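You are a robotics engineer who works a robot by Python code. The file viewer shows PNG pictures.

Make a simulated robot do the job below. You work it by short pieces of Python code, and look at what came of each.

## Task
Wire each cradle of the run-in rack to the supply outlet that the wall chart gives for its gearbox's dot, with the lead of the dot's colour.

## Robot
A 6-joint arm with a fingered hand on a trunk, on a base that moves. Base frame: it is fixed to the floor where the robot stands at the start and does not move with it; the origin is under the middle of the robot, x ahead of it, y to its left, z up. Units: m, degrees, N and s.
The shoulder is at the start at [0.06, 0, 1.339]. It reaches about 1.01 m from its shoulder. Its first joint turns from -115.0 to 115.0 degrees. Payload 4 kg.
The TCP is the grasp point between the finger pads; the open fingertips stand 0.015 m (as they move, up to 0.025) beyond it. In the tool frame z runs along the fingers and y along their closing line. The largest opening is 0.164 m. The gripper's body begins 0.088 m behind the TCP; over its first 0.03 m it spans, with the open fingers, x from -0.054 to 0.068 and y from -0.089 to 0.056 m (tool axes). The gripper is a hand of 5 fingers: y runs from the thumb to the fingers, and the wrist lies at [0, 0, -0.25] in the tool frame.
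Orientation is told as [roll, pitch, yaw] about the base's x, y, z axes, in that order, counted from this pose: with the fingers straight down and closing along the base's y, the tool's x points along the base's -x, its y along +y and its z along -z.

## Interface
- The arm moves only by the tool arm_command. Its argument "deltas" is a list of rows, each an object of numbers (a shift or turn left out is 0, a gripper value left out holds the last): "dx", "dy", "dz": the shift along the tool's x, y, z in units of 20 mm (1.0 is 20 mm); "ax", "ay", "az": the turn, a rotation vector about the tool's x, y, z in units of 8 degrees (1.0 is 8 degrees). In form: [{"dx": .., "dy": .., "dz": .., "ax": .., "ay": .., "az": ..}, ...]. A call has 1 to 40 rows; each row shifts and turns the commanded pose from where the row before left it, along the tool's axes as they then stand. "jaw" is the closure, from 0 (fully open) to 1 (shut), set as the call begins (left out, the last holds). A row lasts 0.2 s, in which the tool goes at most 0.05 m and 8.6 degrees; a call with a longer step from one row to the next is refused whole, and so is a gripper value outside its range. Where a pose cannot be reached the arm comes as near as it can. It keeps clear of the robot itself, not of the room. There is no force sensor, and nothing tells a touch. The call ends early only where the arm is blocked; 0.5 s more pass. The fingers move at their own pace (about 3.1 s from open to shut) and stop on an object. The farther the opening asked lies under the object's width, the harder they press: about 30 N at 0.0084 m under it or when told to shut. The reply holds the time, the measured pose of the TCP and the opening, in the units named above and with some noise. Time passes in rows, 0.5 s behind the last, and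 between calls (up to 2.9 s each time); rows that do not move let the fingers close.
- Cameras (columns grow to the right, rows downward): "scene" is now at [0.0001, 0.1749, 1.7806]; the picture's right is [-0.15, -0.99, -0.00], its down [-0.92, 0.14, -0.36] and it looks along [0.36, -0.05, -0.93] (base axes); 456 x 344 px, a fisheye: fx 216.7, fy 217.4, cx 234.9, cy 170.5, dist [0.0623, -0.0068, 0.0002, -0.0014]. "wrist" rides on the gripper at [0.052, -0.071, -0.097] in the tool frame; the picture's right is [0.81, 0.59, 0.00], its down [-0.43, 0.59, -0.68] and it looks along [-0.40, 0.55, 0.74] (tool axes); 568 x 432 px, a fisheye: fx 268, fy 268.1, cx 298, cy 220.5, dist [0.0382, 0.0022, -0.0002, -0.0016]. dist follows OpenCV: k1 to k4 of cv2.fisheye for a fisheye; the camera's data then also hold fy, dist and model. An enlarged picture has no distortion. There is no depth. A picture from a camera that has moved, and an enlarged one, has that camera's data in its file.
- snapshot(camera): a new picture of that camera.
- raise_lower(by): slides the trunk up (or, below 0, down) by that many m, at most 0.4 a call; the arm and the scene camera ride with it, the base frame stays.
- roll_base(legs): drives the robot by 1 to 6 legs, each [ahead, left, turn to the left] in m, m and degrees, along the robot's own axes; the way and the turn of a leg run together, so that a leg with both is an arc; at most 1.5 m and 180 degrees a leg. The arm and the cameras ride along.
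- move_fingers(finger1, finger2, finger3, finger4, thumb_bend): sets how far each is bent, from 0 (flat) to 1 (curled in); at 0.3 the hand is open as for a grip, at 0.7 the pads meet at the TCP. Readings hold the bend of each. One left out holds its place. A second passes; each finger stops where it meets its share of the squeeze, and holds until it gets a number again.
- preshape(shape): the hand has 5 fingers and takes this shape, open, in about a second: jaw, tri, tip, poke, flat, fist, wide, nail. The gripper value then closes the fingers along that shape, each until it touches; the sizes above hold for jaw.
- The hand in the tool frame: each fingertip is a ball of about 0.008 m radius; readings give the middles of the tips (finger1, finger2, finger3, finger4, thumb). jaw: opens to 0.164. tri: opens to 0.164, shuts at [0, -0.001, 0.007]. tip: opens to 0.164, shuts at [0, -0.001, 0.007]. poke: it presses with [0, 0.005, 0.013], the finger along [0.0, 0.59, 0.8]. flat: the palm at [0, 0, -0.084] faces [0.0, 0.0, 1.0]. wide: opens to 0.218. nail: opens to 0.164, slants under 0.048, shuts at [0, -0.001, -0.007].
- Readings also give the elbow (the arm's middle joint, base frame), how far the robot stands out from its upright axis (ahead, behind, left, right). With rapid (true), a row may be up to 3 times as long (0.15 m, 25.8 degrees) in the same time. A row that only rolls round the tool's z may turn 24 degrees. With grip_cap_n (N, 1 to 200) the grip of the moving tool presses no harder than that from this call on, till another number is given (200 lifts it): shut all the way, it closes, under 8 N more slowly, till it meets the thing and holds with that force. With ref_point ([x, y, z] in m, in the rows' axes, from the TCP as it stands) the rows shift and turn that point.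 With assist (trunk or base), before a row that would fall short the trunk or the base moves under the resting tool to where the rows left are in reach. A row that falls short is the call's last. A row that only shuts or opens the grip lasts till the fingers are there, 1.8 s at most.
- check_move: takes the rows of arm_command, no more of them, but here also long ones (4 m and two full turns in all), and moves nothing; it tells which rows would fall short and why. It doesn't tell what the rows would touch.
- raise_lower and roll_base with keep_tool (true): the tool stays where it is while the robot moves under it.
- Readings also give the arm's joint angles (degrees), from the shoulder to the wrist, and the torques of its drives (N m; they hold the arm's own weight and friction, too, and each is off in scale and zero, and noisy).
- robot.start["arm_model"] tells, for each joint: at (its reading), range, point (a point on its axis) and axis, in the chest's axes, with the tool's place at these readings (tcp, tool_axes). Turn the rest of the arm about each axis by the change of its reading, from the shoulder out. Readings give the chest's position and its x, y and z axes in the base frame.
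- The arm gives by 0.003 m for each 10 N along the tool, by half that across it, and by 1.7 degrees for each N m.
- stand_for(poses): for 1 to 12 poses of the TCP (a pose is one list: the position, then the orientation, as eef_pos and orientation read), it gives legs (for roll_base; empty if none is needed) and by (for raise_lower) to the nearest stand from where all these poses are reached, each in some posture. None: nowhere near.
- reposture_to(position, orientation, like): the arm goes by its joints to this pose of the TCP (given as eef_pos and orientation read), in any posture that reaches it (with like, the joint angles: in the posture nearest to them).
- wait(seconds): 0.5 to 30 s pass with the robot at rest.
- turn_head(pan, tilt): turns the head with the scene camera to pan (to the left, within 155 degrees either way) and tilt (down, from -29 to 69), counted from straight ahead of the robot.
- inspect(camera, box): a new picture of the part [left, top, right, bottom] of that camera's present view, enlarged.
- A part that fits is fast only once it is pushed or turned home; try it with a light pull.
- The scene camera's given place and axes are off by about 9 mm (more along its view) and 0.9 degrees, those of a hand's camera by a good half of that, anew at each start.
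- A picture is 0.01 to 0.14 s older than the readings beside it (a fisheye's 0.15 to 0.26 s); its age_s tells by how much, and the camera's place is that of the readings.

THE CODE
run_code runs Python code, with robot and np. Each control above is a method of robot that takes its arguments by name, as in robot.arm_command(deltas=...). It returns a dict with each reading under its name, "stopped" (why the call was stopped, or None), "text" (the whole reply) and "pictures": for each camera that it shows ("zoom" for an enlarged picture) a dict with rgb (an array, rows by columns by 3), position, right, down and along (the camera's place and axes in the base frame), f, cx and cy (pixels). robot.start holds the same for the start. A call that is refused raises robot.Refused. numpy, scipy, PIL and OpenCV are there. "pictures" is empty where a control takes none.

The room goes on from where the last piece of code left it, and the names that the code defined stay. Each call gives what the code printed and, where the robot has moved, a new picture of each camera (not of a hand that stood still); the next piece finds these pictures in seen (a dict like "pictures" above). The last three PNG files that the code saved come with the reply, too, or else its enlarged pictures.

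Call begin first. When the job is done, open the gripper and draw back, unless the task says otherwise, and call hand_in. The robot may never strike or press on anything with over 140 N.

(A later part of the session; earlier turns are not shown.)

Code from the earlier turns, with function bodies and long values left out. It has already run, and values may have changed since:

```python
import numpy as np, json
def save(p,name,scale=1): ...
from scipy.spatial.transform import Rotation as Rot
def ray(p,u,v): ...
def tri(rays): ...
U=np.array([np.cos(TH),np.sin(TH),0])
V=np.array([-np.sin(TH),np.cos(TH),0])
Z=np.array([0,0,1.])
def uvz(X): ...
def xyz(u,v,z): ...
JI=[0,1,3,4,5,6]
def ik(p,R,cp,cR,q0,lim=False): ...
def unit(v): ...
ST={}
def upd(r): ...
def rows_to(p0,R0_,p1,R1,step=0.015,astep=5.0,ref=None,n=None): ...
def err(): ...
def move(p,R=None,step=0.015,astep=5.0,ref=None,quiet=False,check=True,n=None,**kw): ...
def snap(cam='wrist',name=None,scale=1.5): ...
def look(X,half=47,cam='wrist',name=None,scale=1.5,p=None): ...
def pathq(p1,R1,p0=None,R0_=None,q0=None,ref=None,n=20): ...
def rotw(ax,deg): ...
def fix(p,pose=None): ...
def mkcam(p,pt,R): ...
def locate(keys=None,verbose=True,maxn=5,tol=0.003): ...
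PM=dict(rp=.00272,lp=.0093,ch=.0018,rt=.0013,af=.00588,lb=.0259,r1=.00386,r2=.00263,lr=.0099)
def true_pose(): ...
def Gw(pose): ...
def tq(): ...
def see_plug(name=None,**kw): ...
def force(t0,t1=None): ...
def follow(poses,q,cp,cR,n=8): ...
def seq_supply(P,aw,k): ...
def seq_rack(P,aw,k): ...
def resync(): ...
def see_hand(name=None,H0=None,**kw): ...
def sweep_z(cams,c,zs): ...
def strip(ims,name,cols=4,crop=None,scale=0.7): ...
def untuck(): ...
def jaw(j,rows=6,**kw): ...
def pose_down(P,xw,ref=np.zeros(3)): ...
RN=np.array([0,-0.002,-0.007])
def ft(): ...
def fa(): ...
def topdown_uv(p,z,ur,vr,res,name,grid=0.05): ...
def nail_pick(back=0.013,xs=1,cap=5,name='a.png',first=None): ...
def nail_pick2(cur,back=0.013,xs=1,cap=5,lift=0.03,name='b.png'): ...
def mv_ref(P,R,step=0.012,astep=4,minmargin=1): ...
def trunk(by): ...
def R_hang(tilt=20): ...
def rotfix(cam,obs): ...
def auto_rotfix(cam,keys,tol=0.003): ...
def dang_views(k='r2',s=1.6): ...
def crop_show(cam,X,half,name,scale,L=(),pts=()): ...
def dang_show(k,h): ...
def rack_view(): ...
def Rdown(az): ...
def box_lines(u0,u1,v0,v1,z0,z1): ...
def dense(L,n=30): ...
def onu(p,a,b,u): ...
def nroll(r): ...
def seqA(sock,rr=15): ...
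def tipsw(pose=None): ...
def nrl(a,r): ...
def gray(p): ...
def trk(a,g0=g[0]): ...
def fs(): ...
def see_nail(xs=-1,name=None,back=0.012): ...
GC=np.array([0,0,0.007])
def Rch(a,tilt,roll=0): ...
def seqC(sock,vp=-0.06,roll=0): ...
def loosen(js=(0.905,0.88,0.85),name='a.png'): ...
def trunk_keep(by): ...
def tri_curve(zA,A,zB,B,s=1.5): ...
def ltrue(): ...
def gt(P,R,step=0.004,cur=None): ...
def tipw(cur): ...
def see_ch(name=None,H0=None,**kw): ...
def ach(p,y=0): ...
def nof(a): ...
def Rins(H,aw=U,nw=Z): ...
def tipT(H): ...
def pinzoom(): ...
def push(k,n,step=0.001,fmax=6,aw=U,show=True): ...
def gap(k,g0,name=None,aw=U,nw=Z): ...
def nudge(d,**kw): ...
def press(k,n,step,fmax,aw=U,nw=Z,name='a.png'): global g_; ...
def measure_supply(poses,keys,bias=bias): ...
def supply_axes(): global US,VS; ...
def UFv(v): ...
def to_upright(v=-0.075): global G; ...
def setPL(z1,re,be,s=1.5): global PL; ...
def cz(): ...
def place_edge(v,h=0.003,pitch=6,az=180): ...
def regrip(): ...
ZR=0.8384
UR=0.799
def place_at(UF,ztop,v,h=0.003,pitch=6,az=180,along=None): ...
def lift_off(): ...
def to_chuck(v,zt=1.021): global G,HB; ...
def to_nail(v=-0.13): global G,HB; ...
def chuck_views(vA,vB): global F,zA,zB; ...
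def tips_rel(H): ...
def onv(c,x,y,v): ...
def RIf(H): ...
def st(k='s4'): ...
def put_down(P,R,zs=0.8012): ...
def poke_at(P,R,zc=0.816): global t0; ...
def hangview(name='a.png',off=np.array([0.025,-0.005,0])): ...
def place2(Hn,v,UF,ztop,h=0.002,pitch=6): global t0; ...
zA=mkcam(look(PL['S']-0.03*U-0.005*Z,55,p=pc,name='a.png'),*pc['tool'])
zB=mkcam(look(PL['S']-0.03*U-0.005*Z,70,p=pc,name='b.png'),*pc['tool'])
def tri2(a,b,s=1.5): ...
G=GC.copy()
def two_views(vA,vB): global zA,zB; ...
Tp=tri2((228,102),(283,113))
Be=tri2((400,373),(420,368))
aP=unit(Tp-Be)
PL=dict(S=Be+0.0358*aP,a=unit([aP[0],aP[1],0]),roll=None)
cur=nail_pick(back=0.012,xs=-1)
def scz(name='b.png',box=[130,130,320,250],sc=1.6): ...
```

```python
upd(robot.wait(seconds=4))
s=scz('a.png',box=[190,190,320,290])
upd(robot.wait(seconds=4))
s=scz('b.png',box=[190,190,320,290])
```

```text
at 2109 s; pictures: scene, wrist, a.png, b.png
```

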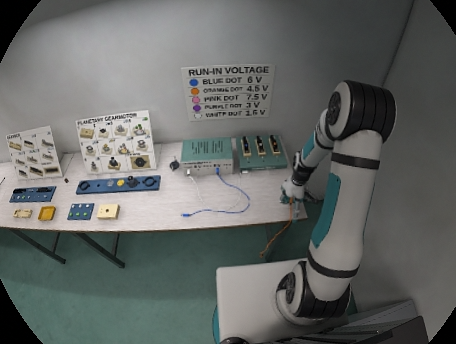

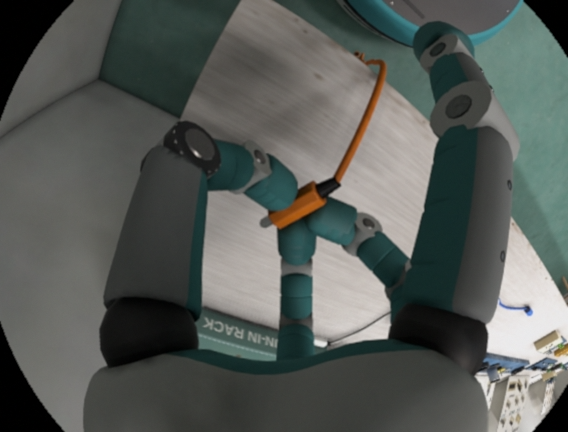

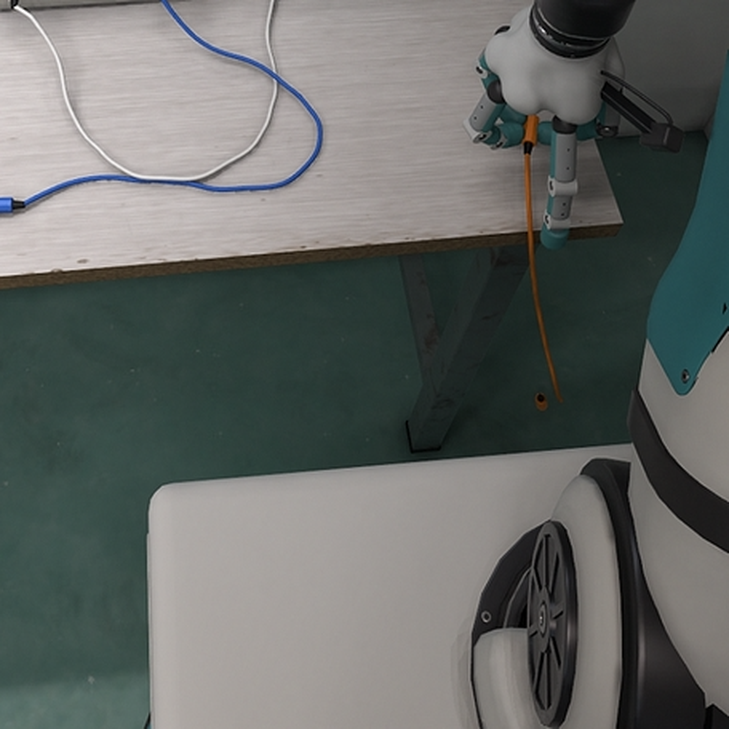

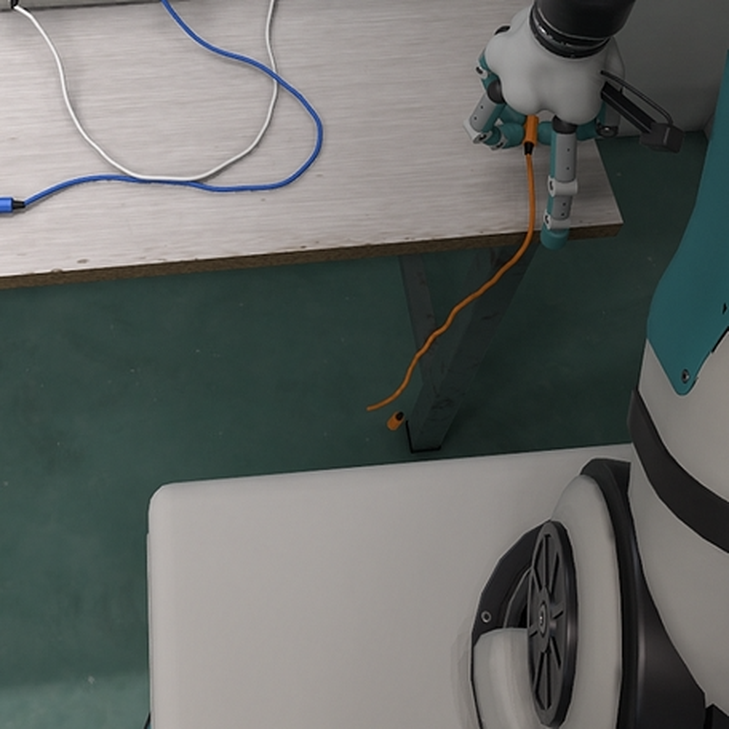

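```python
def Rt(t,az=180): return rotw(Z,az-180)@rotw(V,-t)@Rdown(180)
for zt in (1.17,1.3,1.4):
    cp=ST['cp'].copy();cp[2]=zt;print(zt)
    for P,R in ((xyz(0.48,-0.42,0.9),Rt(0)),(xyz(0.48,-0.40,1.15),Rt(0)),(xyz(0.48,-0.35,1.40),Rt(0)),(xyz(0.66,0.08,1.38),Rt(0)),(xyz(0.66,0.08,1.38),Rt(25)),(xyz(0.65,-0.1,1.15),Rt(0)),(xyz(0.62,-0.3,0.95),Rt(0)),(xyz(0.8,-0.37,0.86),Rt(6))):
        q,e=ik(P-R@G,R,cp,ST['cR'],ST['q']);print('  ',uvz(P),q[JI].round(0),round(e,4))
```

```text
1.17
   [ 0.48 -0.42  0.9 ] [  15.   15.  143.    0.   22. -106.] 0.0
   [ 0.48 -0.4   1.15] [  12.  -18.  132.    0.   67. -102.] 0.0
   [ 0.48 -0.35  1.4 ] [  3. -19.  97.   0. 103. -93.] 0.0
   [0.66 0.08 1.38] [-41.  48.  12.  -0. 119. -50.] 0.0532
   [0.66 0.08 1.38] [-48.  23.  55. -18.  85. -44.] 0.0
   [ 0.65 -0.1   1.15] [-27.  16.  94.   0.  70. -64.] 0.0
   [ 0.62 -0.3   0.95] [ -5.  21. 120.   0.  39. -86.] 0.0
   [ 0.8  -0.37  0.86] [  3.  50.  87.   1.  37. -94.] 0.0
1.3
   [ 0.48 -0.42  0.9 ] [  15.   40.  137.    2.    3. -107.] 0.0
   [ 0.48 -0.4   1.15] [  12.   -6.  142.    0.   44. -102.] 0.0
   [ 0.48 -0.35  1.4 ] [  3. -23. 118.   0.  85. -93.] 0.0
   [0.66 0.08 1.38] [-41.  35.  52.  -0.  93. -50.] 0.0
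   [0.66 0.08 1.38] [-48.  20.  78. -20.  66. -37.] 0.0
   [ 0.65 -0.1   1.15] [-27.  25. 102.   0.  53. -64.] 0.0
   [ 0.62 -0.3   0.95] [ -5.  39. 118.   0.  23. -86.] 0.0
   [ 0.8  -0.37  0.86] [  3.  66.  79.   1.  29. -94.] 0.0
1.4
   [ 0.48 -0.42  0.9 ] [  15.   59.  127.   -1.   -6. -105.] 0.0
   [ 0.48 -0.4   1.15] [  12.   10.  144.    0.   26. -102.] 0.0
   [ 0.48 -0.35  1.4 ] [  3. -21. 131.   0.  70. -93.] 0.0
   [0.66 0.08 1.38] [-41.  35.  67.  -0.  78. -50.] 0.0
   [0.66 0.08 1.38] [-48.  23.  88. -23.  53. -32.] 0.0
   [ 0.65 -0.1   1.15] [-27.  34. 104.   0.  42. -64.] 0.0
   [ 0.62 -0.3   0.95] [ -5.  54. 112.   0.  14. -86.] 0.0
   [ 0.8  -0.37  0.86] [  3.  80.  68.   1.  26. -94.] 0.0
at 2109 s; pictures: none, as the robot has not moved
```

```python
mv_ref(xyz(0.53,-0.42,0.92),Rdown(170),step=0.008)
mv_ref(xyz(0.49,-0.38,1.0),Rdown(180),step=0.008)
r=upd(robot.raise_lower(by=0.23));resync();print(uvz(Gw(true_pose())))
mv_ref(xyz(0.50,-0.30,1.38),Rdown(180),step=0.01)
upd(robot.wait(seconds=5))
s=snap('scene',name='a.png',scale=2)
```

```text
G [ 0.5317 -0.4203  0.9213] err mm [ 1.7 -0.3  1.3] deg [-0.22  0.01  0.2 ] q [ 12.9  15.6   0.  134.7  -0.3  29.6 -93.2]
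G [ 0.4906 -0.379   1.0026] err mm [0.6 0.9 2.6] deg [-0.15  0.16 -0.1 ] q [  7.6  -2.7   0.  141.1  -0.2  41.7 -97.9]
[ 0.4908 -0.3795  1.2308]
G [ 0.4987 -0.3002  1.3782] err mm [-1.3 -0.2 -1.8] deg [-0.03  0.22 -0.1 ] q [ -6.4 -15.9   0.  129.4  -0.1  66.6 -83.9]
at 2131 s; pictures: scene, wrist, a.png
```

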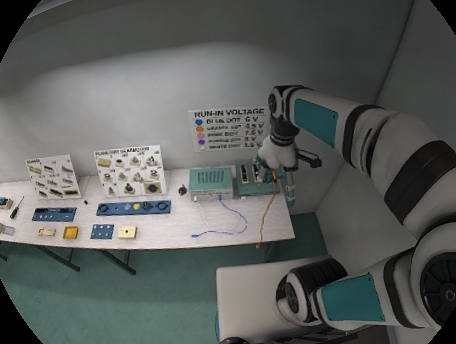

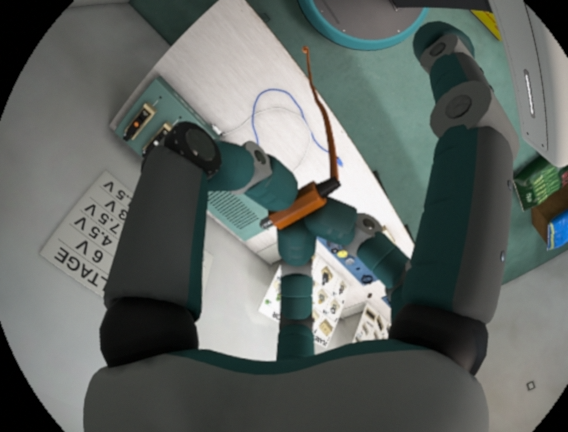

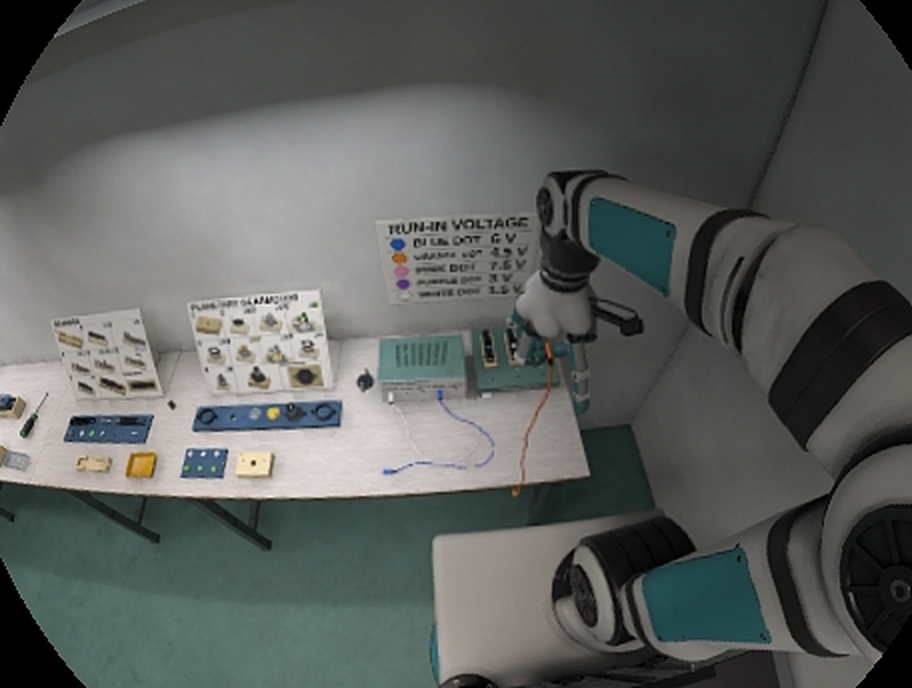

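```python
zw=fix(robot.inspect(camera='wrist',box=[270,10,350,90])['pictures']['zoom']);zs=robot.inspect(camera='scene',box=[225,215,290,280])['pictures']['zoom']
save(zw,'a.png',1);save(zs,'b.png',1)
def orange_blob(c):
    im=np.asarray(c['rgb']).astype(float);m=(im[...,0]>1.5*im[...,2])&(im[...,0]>1.25*im[...,1])&(im[...,0]>70)
    import scipy.ndimage as ni
    d=ni.distance_transform_edt(m);y,x=np.unravel_index(d.argmax(),d.shape);return x,y
a=orange_blob(zw);b=orange_blob(zs);print(a,b);r=tri([ray(zw,*a),ray(zs,*b)]);print(uvz(r[0]),r[1])
```

```text
(np.int64(248), np.int64(299)) (np.int64(219), np.int64(210))
[ 0.4795 -0.3002  0.8788] [0.008579842347051716, 0.008579842347051631]
at 2131 s; pictures: a.png, b.png
```

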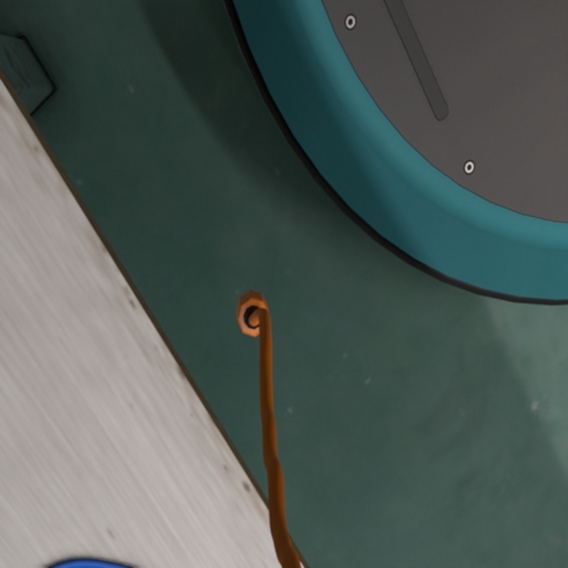

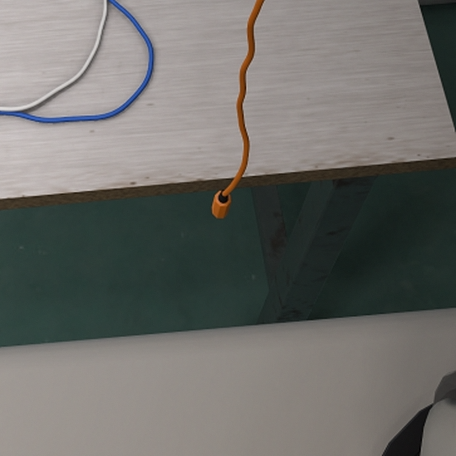

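```python
def smooth_to(P,R,T):
    """ease-in/out move of G over T seconds"""
    n=int(T/0.2);P0=ST['cp_']+ST['cR_']@G;R0=ST['cR_'];rv=Rot.from_matrix(R0.T@R).as_rotvec()
    c=pathq(P-R@G,R,ref=G);print(c)
    if c['margin']<1: raise RuntimeError('path')
    poses=[]
    for i in range(1,n+1):
        s=i/n;s=s*s*(3-2*s);Rn=R0@Rot.from_rotvec(rv*s).as_matrix();poses.append((P0+(P-P0)*s-Rn@G,Rn))
    run_poses(poses)
def run_poses(poses):
    rows=[];p0,R0=ST['cp_'],ST['cR_']
    for p,R in poses:
        rows+=rows_to(p0,R0,p,R,0.05,8,None,1);p0,R0=p,R
    for i in range(0,len(rows),40):
        r=upd(robot.arm_command(deltas=rows[i:i+40]))
        if r['stopped']: print(r['text']);resync();raise RuntimeError('stopped')
    ST['cp_']=p0.copy();ST['cR_']=R0.copy();e,ea=err();print('G',uvz(ST['p']+ST['R']@G),uvz(e).round(1),ea.round(1),ST['q'])
smooth_to(xyz(0.685,0.13,1.36),Rt(5),8)
upd(robot.wait(seconds=6))
s=snap('scene',name='a.png',scale=2)
```

```text
{'q': array([-43.7746,  42.9523,   0.    ,  56.4119,  -3.4633,  76.9569, -45.9406]), 'margin': np.float64(4.043097908821679), 'j6': np.float64(63.49938968977597), 'jump': np.float64(7.195716870020526)}
G [0.6828 0.1302 1.3606] [-2.2  0.2  0.6] [-0.1 -0.2  0.2] [-44.   41.7   0.   58.3  -3.6  76.1 -45.8]
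at 2146 s; pictures: scene, wrist, a.png
```

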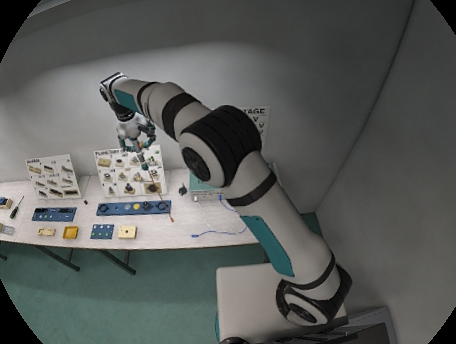

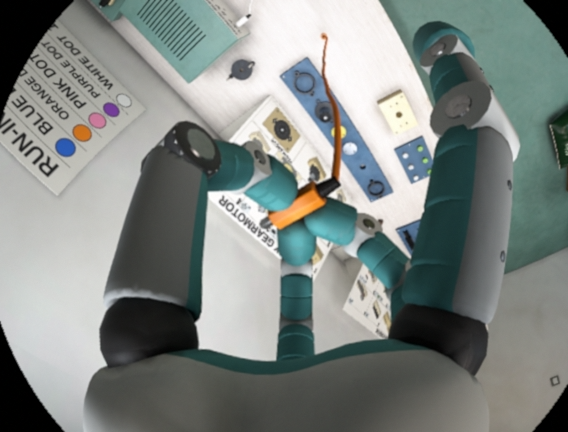

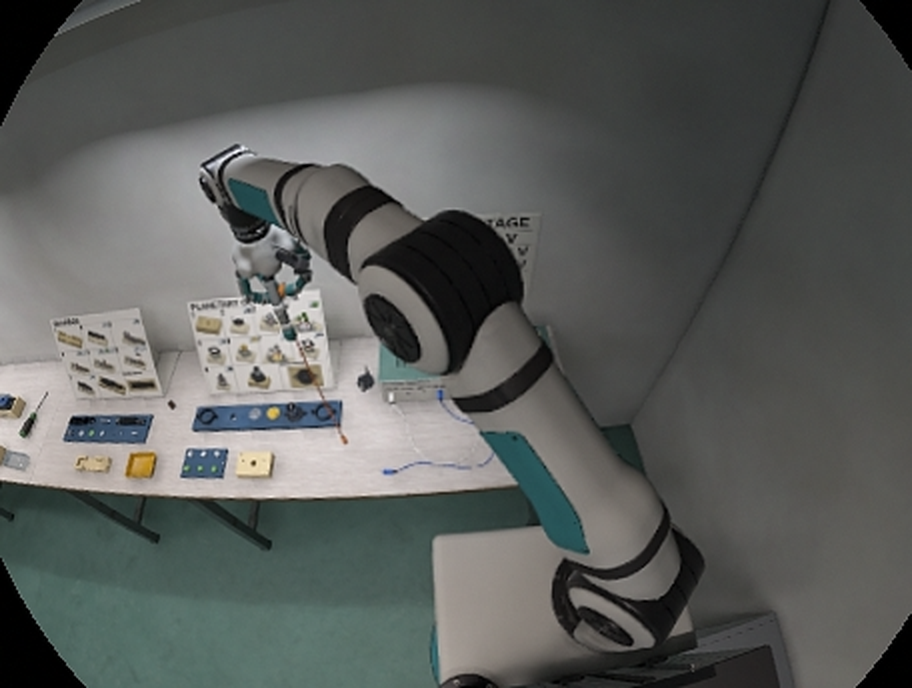

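```python
smooth_to(xyz(0.66,0.065,1.345),Rt(5),4);upd(robot.wait(seconds=3))
from scipy.interpolate import PchipInterpolator as PC
W=np.array([(0.635,0.065,0.544),(0.635,0.055,0.52),(0.635,0.0,0.475),(0.635,-0.10,0.40),(0.635,-0.205,0.30),(0.637,-0.305,0.20),(0.688,-0.355,0.14),(0.725,-0.365,0.11)])
sW=np.r_[0,np.cumsum(np.linalg.norm(np.diff(W,axis=0),axis=1))];f=PC(sW,W)
R=Rt(5);poses=[(xyz(w[0]+0.025,w[1],w[2]+0.801)-R@G,R) for w in f(np.linspace(0,sW[-1],75)[1:])]
q=ST['q'];Q=[]
for p_,R_ in poses: q,e=ik(p_,R_,ST['cp'],ST['cR'],q);Q.append(q)
Q=np.array(Q);print(Q.min(0).round(0),Q.max(0).round(0))
run_poses(poses);upd(robot.wait(seconds=1))
s=scz('a.png',box=[140,150,300,260])
```

```text
{'q': array([-40.8011,  30.622 ,   0.    ,  78.0972,  -3.4146,  67.3308, -48.376 ]), 'margin': np.float64(5.022943455387363), 'j6': np.float64(67.3307611574291), 'jump': np.float64(1.2060275162576772)}
G [0.6565 0.0649 1.3441] [-3.5 -0.1 -0.9] [-0.1 -0.2  0.2] [-41.1  30.4   0.   78.7  -3.6  66.9 -48.1]
[-41.  27.   0.  79.  -3.  15. -95.] [  3.  67.   0. 114.   1.  66. -48.]
G [ 0.7497 -0.3661  0.9109] [-0.3 -1.1 -0.1] [-0.1 -0.2  0.2] [  2.9  66.9   0.   87.    1.1  20.8 -94.5]
at 2171 s; pictures: scene, wrist, a.png
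```

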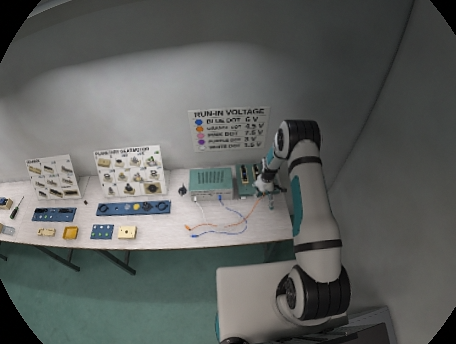

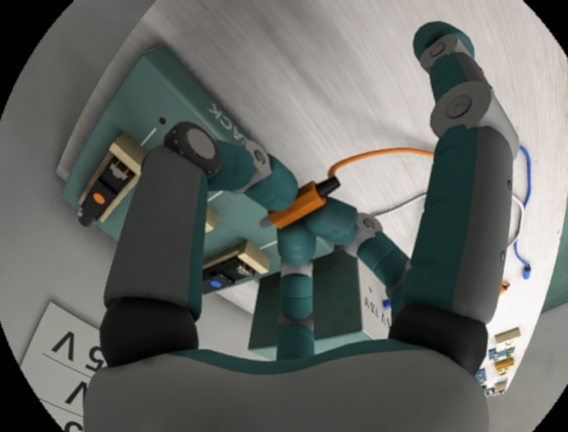

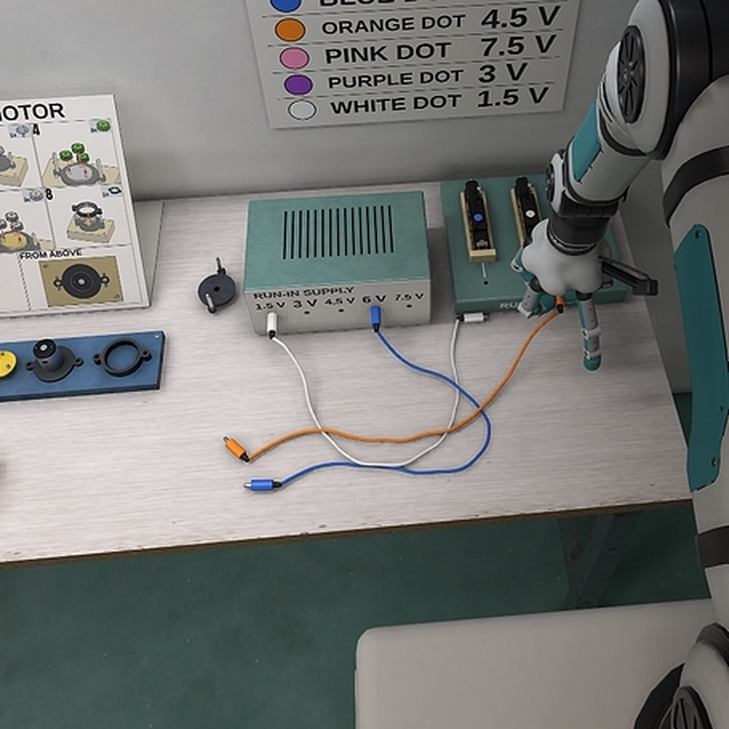

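```python
trunk_keep(1.17-ST['cp'][2])
mv_ref(xyz(0.74,-0.345,0.90),Rt(5),step=0.008);upd(robot.wait(seconds=0.6))
pc=locate();topdown_uv(pc,0.868,(0.76,0.98),(-0.52,-0.20),0.0003,'a.png')
s=robot.inspect(camera='scene',box=[170,125,320,235])['pictures']['zoom'];topdown_uv(s,0.804,(0.52,0.86),(-0.5,0.1),0.0005,'b.png')
```

```text
trunk 1.172 [array([ 0.2, -1.1,  2.1]), array([-0.1, -0.2,  0.2])] [  2.9  38.3   0.   98.8   0.6  37.7 -93.9] [ 0.4243 -0.3492  1.4243]
G [ 0.7394 -0.3452  0.8993] err mm [-0.6 -0.2 -0.7] deg [-0.07 -0.19  0.2 ] q [  0.7  38.4   0.  101.2   0.3  35.2 -91.5]
locate ['s3', 's5', 'r1', 'r3'] corr mm [-1.11  0.18  0.45] deg [ 0.06  -0.026  0.095] res 1.5
at 2176 s; pictures: scene, wrist, a.png, b.png
```

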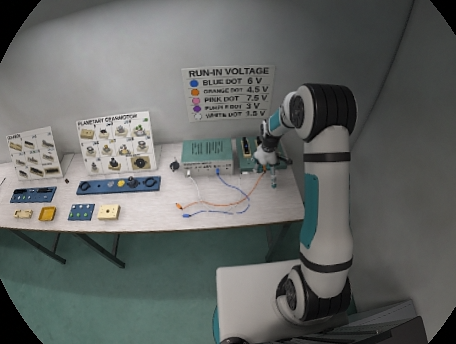

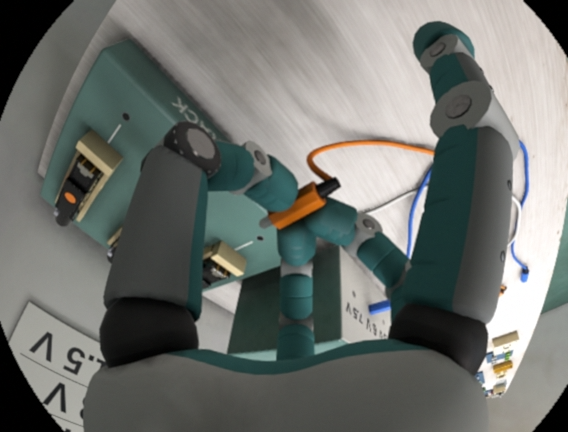

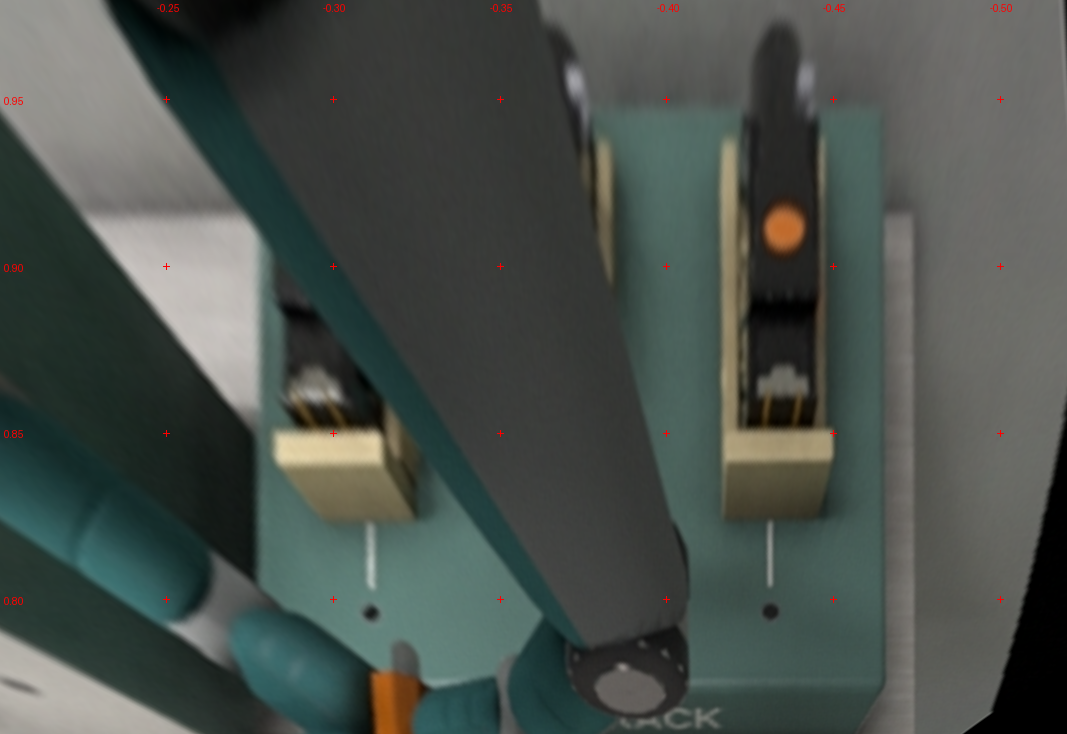

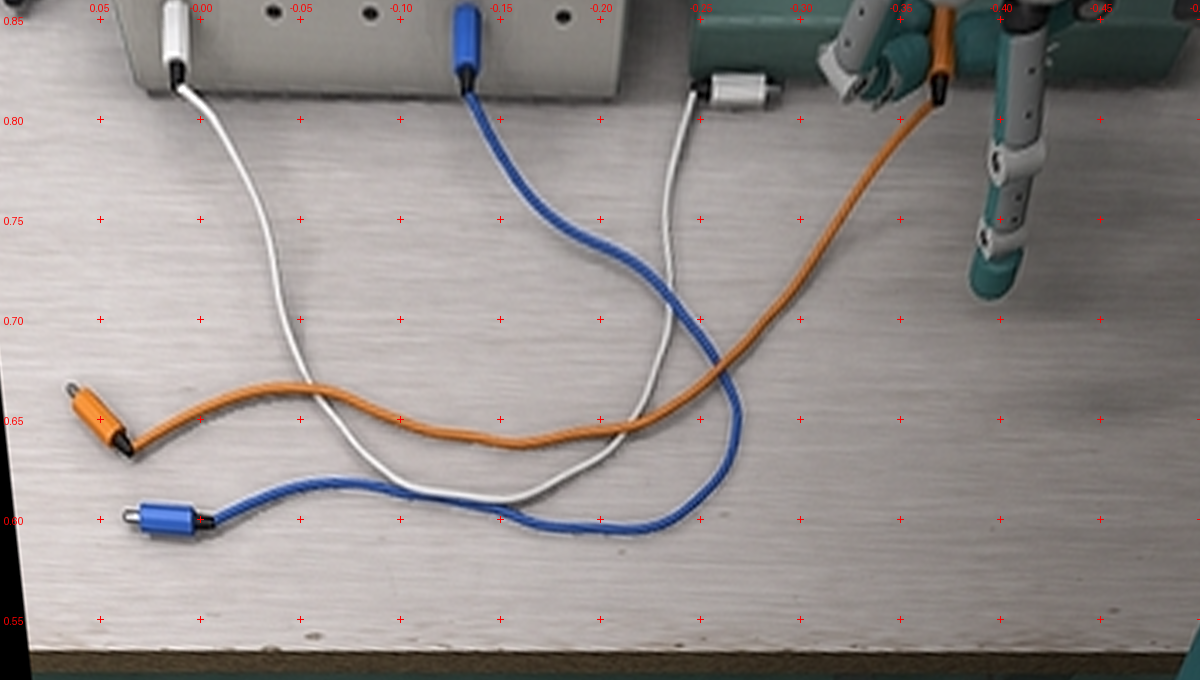

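```python
Hn=see_nail()
YAW=-12;az=180+YAW-np.degrees(np.arctan2(Hn['a'][1],-Hn['a'][0]));Rp=Rt(9,az)
rear=Hn['S']-PM['lb']*Hn['a'];off=Rp@(RN-rear);off[2]=0
VS=-0.342;Pg=xyz(UR-0.003,VS,ZR+0.0095)+off
for nm,f_ in (('closed',(-92,-30,4)),('open',(-112,-37,-10))): print(nm,uvz(Pg+Rp@(np.array(f_)/1000-RN)))
mv_ref(Pg+0.045*Z-0.03*U,Rp,step=0.008)
mv_ref(Pg+0.04*Z,Rp,step=0.008)
cur=gt(Pg+0.02*Z,Rp,step=0.005)
print([(uvz(cur[0]+cur[1]@np.array(f))*1000).round(1) for f in ST['r']['fingertips']])
p=snap(name='a.png')
s=robot.inspect(camera='scene',box=[170,125,320,235])['pictures']['zoom'];topdown_uv(s,0.804,(0.52,0.95),(-0.5,0.1),0.0005,'b.png')
```

```text
in nail S [-11.4  -1.6  -6. ] a [-1.    -0.01  -0.022] score 50.3 83
closed [ 0.8949 -0.3912  0.8514]
open [ 0.9107 -0.4016  0.8684]
G [ 0.778  -0.3434  0.8926] err mm [-1.7  2.  -0.3] deg [-0.25  0.15  0.18] q [ -0.3  42.2   0.   95.6  -3.3  33.3 -76.3]
G [ 0.8091 -0.3446  0.8874] err mm [-0.6  0.8 -0.5] deg [-0.25  0.15  0.18] q [ -0.2  46.5   0.   88.6  -3.1  36.1 -76.7]
ring [ 810.  -345.5  866.9] want [ 809.7 -345.4  867.9]
[array([ 719.8, -354.5,  840.8]), array([ 806. , -330.5,  867. ]), array([ 819.7, -335. ,  868.8]), array([ 892.3, -390.1,  869. ]), array([ 807.3, -356.7,  868.4])]
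at 2181 s; pictures: scene, wrist, a.png, b.png
```

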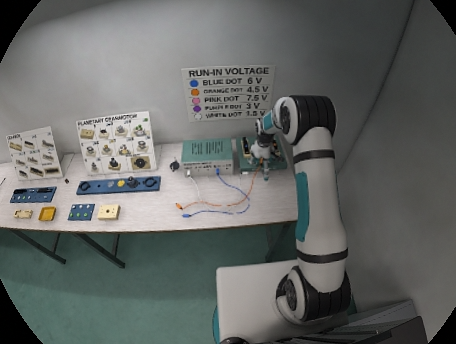

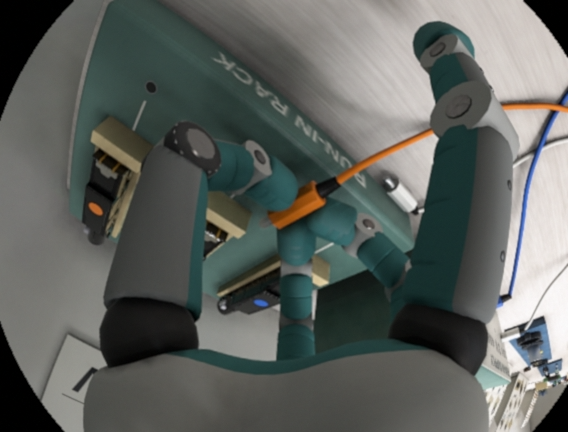

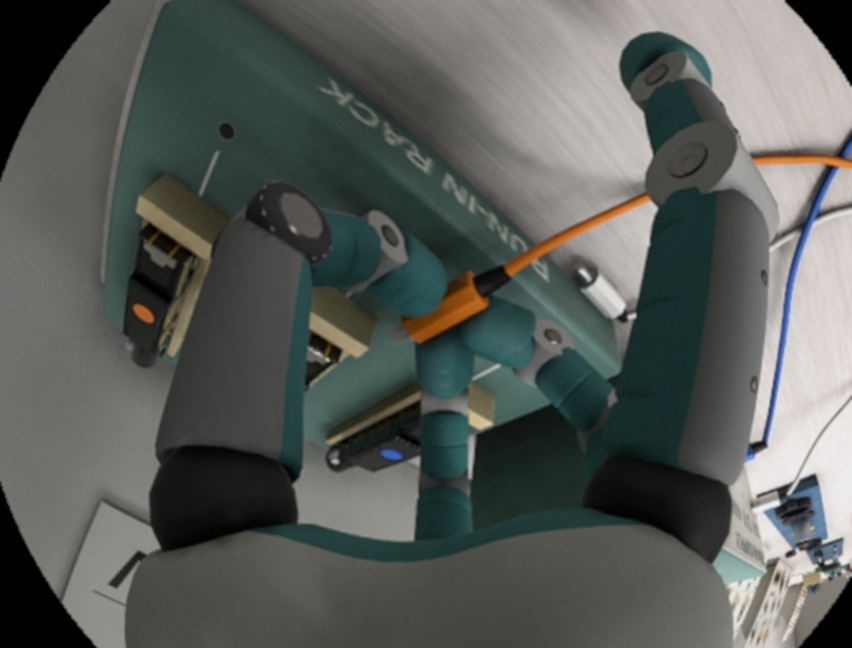

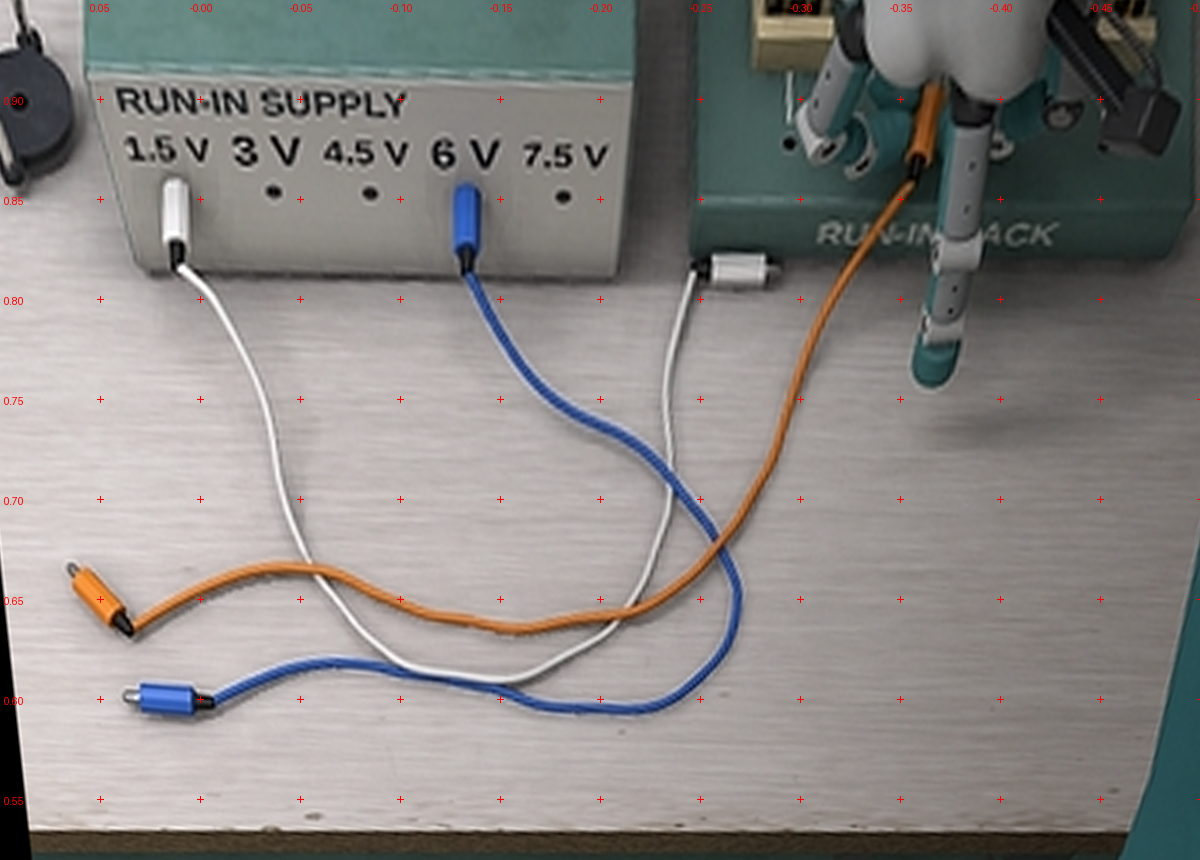

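```python
YAW=-16;az=180+YAW-np.degrees(np.arctan2(Hn['a'][1],-Hn['a'][0]));Rp=Rt(9,az)
off=Rp@(RN-rear);off[2]=0
VS=-0.341;Pg=xyz(UR-0.0042,VS,ZR+0.0095)+off
cur=gt(Pg+0.012*Z,Rp,step=0.004);t0=tq()
cur=gt(Pg+0.004*Z,Rp,step=0.003,cur=cur);print(force(t0).round(1))
cur=gt(Pg,Rp,step=0.002,cur=cur);print(force(t0).round(1))
print([(uvz(cur[0]+cur[1]@np.array(f))*1000).round(1) for f in ST['r']['fingertips']])
loosen(js=(0.91,0.897,0.885,0.87))
```

```text
ring [ 808.7 -345.8  860. ] want [ 808.2 -345.4  859.9]
ring [ 807.4 -345.4  851.1] want [ 808.2 -345.4  851.9]
[-0.1 -0.1 -0.1]
ring [ 808.7 -345.1  848.9] want [ 808.2 -345.4  847.9]
[-0.1 -0.  -0.2]
[array([ 718.1, -348.2,  823. ]), array([ 805.7, -329.9,  849. ]), array([ 819.1, -335.3,  850.8]), array([ 888., -395.,  851.]), array([ 805.3, -356.2,  850.4])]
0.0211
at 2193 s; pictures: scene, wrist, a.png
```

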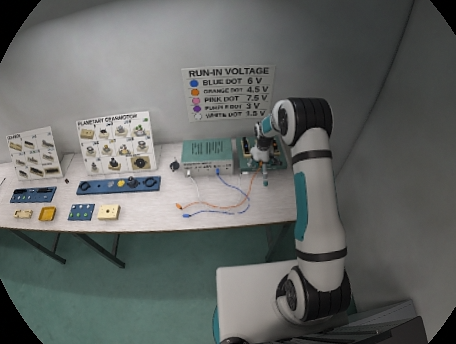

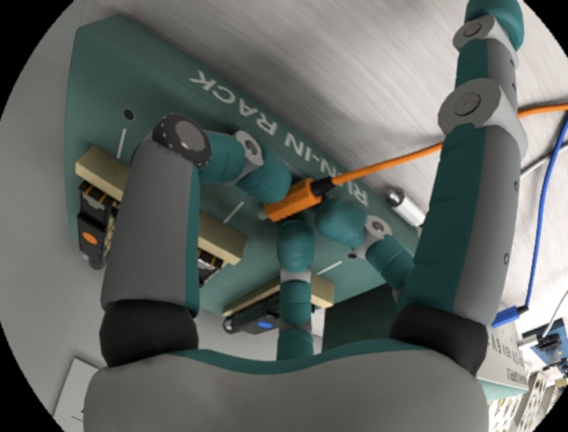

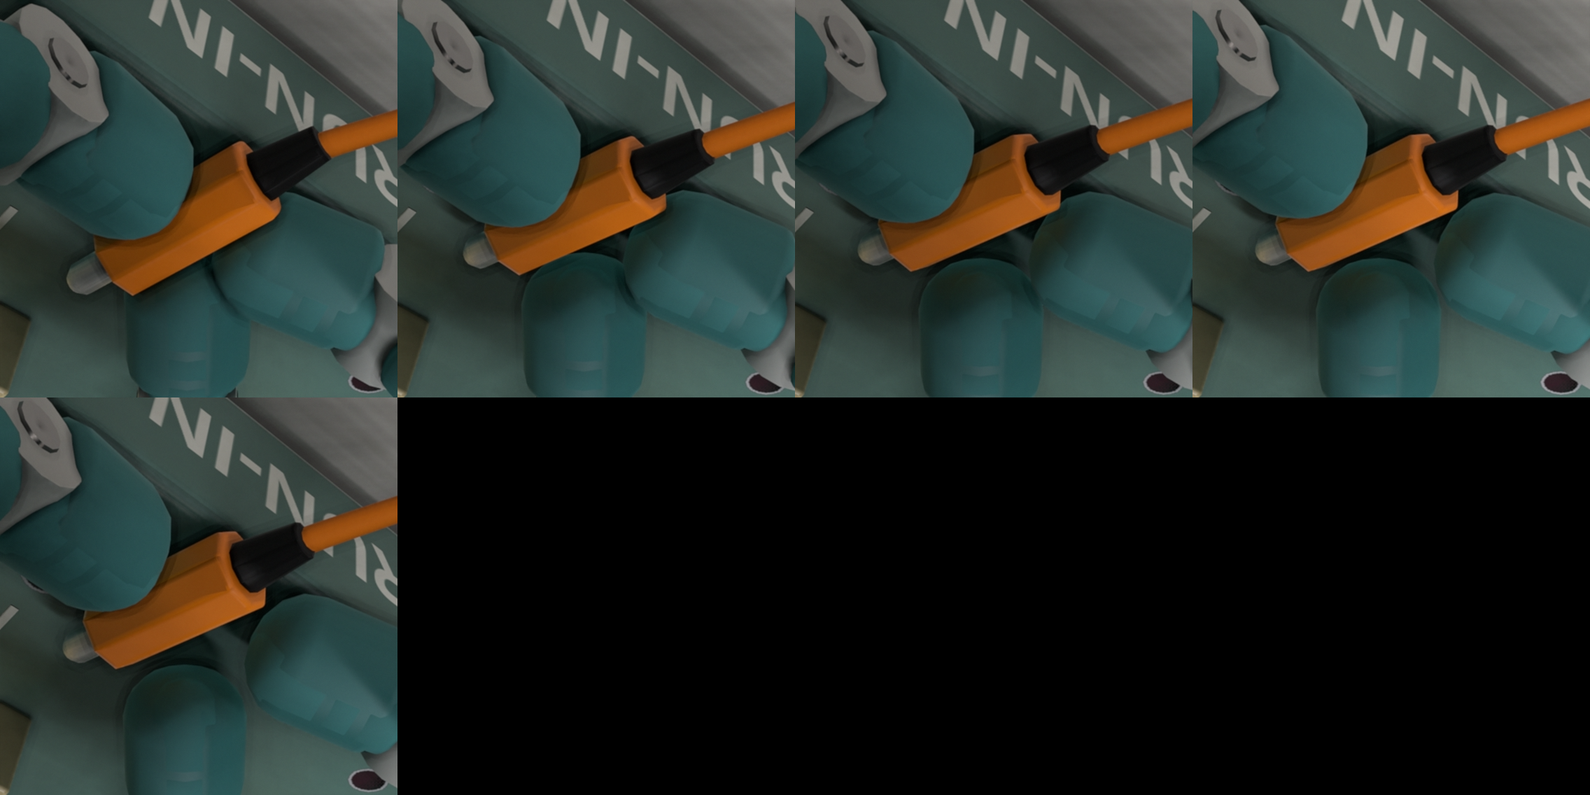

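```python
jaw(0.855,3);lift_off()
ZP=ZR+0.0061;PL=dict(S=xyz(0.82,-0.35,ZP),a=rotw(Z,-18)@U,roll=None)
cur=see_plug('a.png')
print('rear',uvz(PL['S']-0.0259*PL['a']))
move(ST['cp_']+0.06*Z,step=0.012,quiet=True)
mv_ref(xyz(0.73,-0.33,0.96),Rdown(165),step=0.015)
upd(robot.preshape(shape='tri'));jaw(0.66,10,grip_cap_n=200);G=GC.copy();HB=[225,100,365,240]
aP=PL['a'];RC=Rch(aP,40);Pr=PL['S']-0.0259*aP
for zt in (0.95,1.02,1.1,1.17):
    cp=ST['cp'].copy();cp[2]=zt;print(zt)
    for P,R in ((xyz(0.73,-0.33,0.96),RC),(Pr-0.05*aP+0.04*Z,RC),(Pr,RC)):
        q,e=ik(P-R@G,R,cp,ST['cR'],np.array([0,20,0,120,-110,25,-60.]));print('  ',uvz(P),q[JI].round(0),round(e,4))
print(pathq(xyz(0.73,-0.33,0.96)-RC@G,RC,ref=G))
```

```text
plug [ 0.8212 -0.3491  0.8445] [ 0.9681 -0.2505 -0.0082] score 47.5 73 [ 0.77  0.19 -1.16] [-0.5 -3.5]
rear [ 0.7962 -0.3426  0.8445]
G [ 0.7292 -0.3272  0.9578] err mm [-0.8  2.8 -2.2] deg [-0.08  0.06  0.1 ] q [ -1.1  33.6   0.   98.4  -0.2  47.9 -74.2]
0.95
   [ 0.73 -0.33  0.96] [  -8.   -6.  128.  -59.   20. -107.] 0.0
   [ 0.7478 -0.33    0.8845] [ -8.   4. 129. -94.  17. -71.] 0.0
   [ 0.7962 -0.3426  0.8445] [  -5.   15.  122. -111.   16.  -56.] 0.0
1.02
   [ 0.73 -0.33  0.96] [ -8.   1. 132. -92.  17. -73.] 0.0
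   [ 0.7478 -0.33    0.8845] [  -8.   13.  131. -125.   21.  -39.] 0.0
   [ 0.7962 -0.3426  0.8445] [  -5.   24.  123. -135.   21.  -30.] 0.0
1.1
   [ 0.73 -0.33  0.96] [  -8.   11.  134. -128.   22.  -35.] 0.0
   [ 0.7478 -0.33    0.8845] [  -8.   25.  131. -143.   29.  -18.] 0.0
   [ 0.7962 -0.3426  0.8445] [  -5.   35.  121. -148.   29.  -16.] 0.0
1.17
   [ 0.73 -0.33  0.96] [  -8.   22.  134. -144.   29.  -18.] 0.0
   [ 0.7478 -0.33    0.8845] [  -8.   37.  128. -151.   36.   -9.] 0.0
   [ 0.7962 -0.3426  0.8445] [  -5.   46.  118. -153.   35.   -9.] 0.0
{'q': array([  -8.3154,   22.8872,    0.    ,  134.0197, -143.9635,   29.7168,  -17.3743]), 'margin': np.float64(12.980332317908108), 'j6': np.float64(22.57302324467076), 'jump': np.float64(11.024576900658488)}
at 2205 s; pictures: scene, wrist, a.png
```

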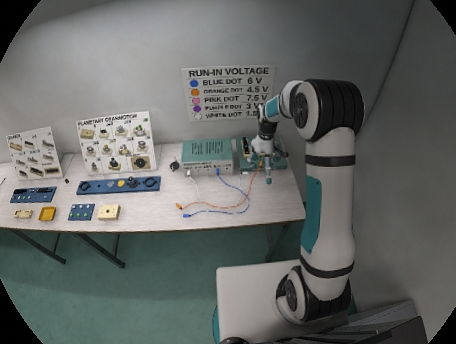

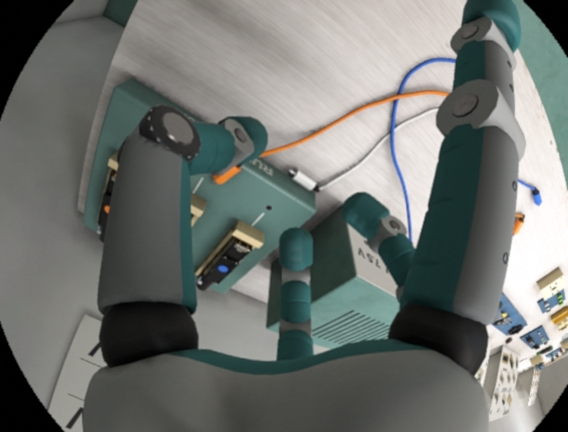

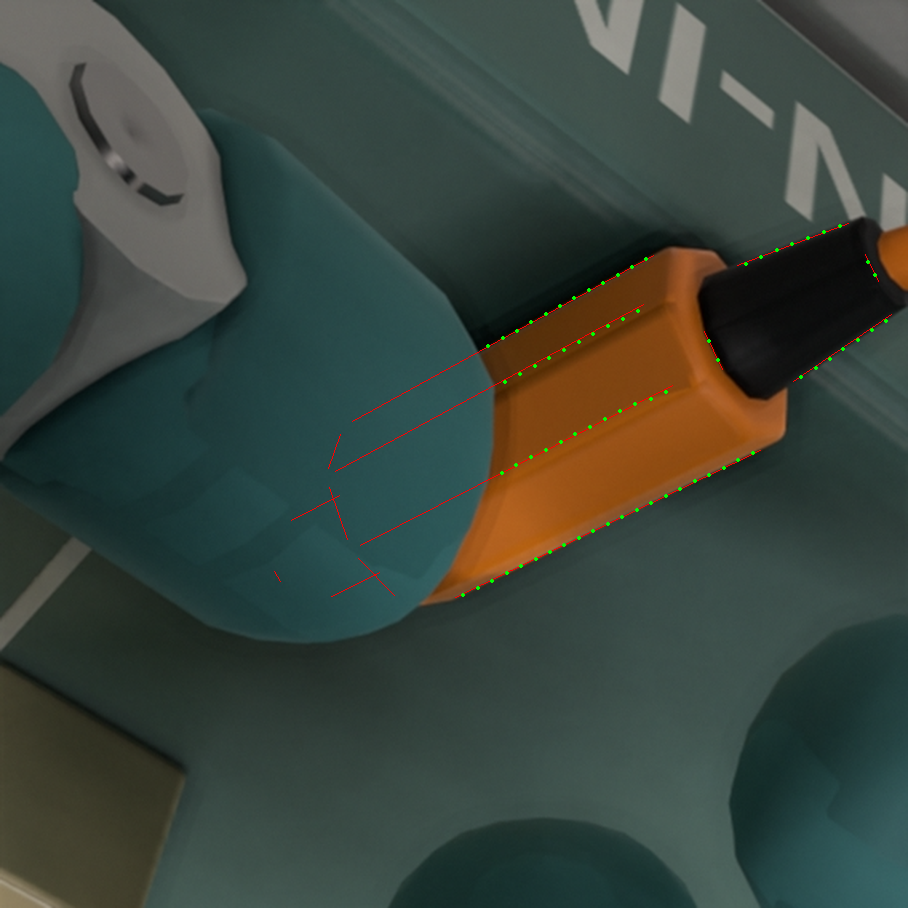

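```python
mv_ref(xyz(0.73,-0.33,0.96),RC,step=0.015,astep=5)
trunk_keep(1.05-ST['cp'][2])
mv_ref(xyz(0.74,-0.29,0.925),RC,step=0.012);upd(robot.wait(seconds=0.6))
pc=locate(); zA=mkcam(look(Pr-0.01*aP-0.005*Z,60,p=pc,name='a.png'),*pc['tool'])
mv_ref(xyz(0.745,-0.345,0.89),RC,step=0.012);upd(robot.wait(seconds=0.6))
pc=locate(); zB=mkcam(look(Pr-0.01*aP-0.005*Z,70,p=pc,name='b.png'),*pc['tool'])
```

```text
G [ 0.7297 -0.3276  0.9598] err mm [-0.3  2.4 -0.2] deg [-0.22  0.03  0.01] q [  -8.8   23.2    0.   134.  -143.4   30.1  -17.6]
trunk 1.049 [array([-0.3,  1.9, -0.6]), array([-0.1, -0. ,  0. ])] [  -8.8    4.7    0.   133.2 -107.8   18.3  -56.2] [ 0.2432 -0.324   1.3983]
G [ 0.7398 -0.2883  0.9242] err mm [-0.2  1.8 -0.8] deg [-0.14 -0.03  0.01] q [ -14.4   11.7    0.   131.  -112.    23.4  -47. ]
locate ['s5', 'r1', 'r2', 'r3'] corr mm [-0.01 -0.95 -0.27] deg [ 0.015 -0.011 -0.001] res 1.2
G [ 0.7471 -0.346   0.8888] err mm [ 2.1 -1.  -1.2] deg [-0.08  0.06  0.11] q [  -5.9   16.3    0.   132.  -136.5   22.4  -28. ]
locate ['r1', 'r2', 'r3'] corr mm [-0.78  0.81 -0.72] deg [0.006 0.012 0.021] res 0.3
at 2217 s; pictures: scene, wrist, a.png, b.png
```

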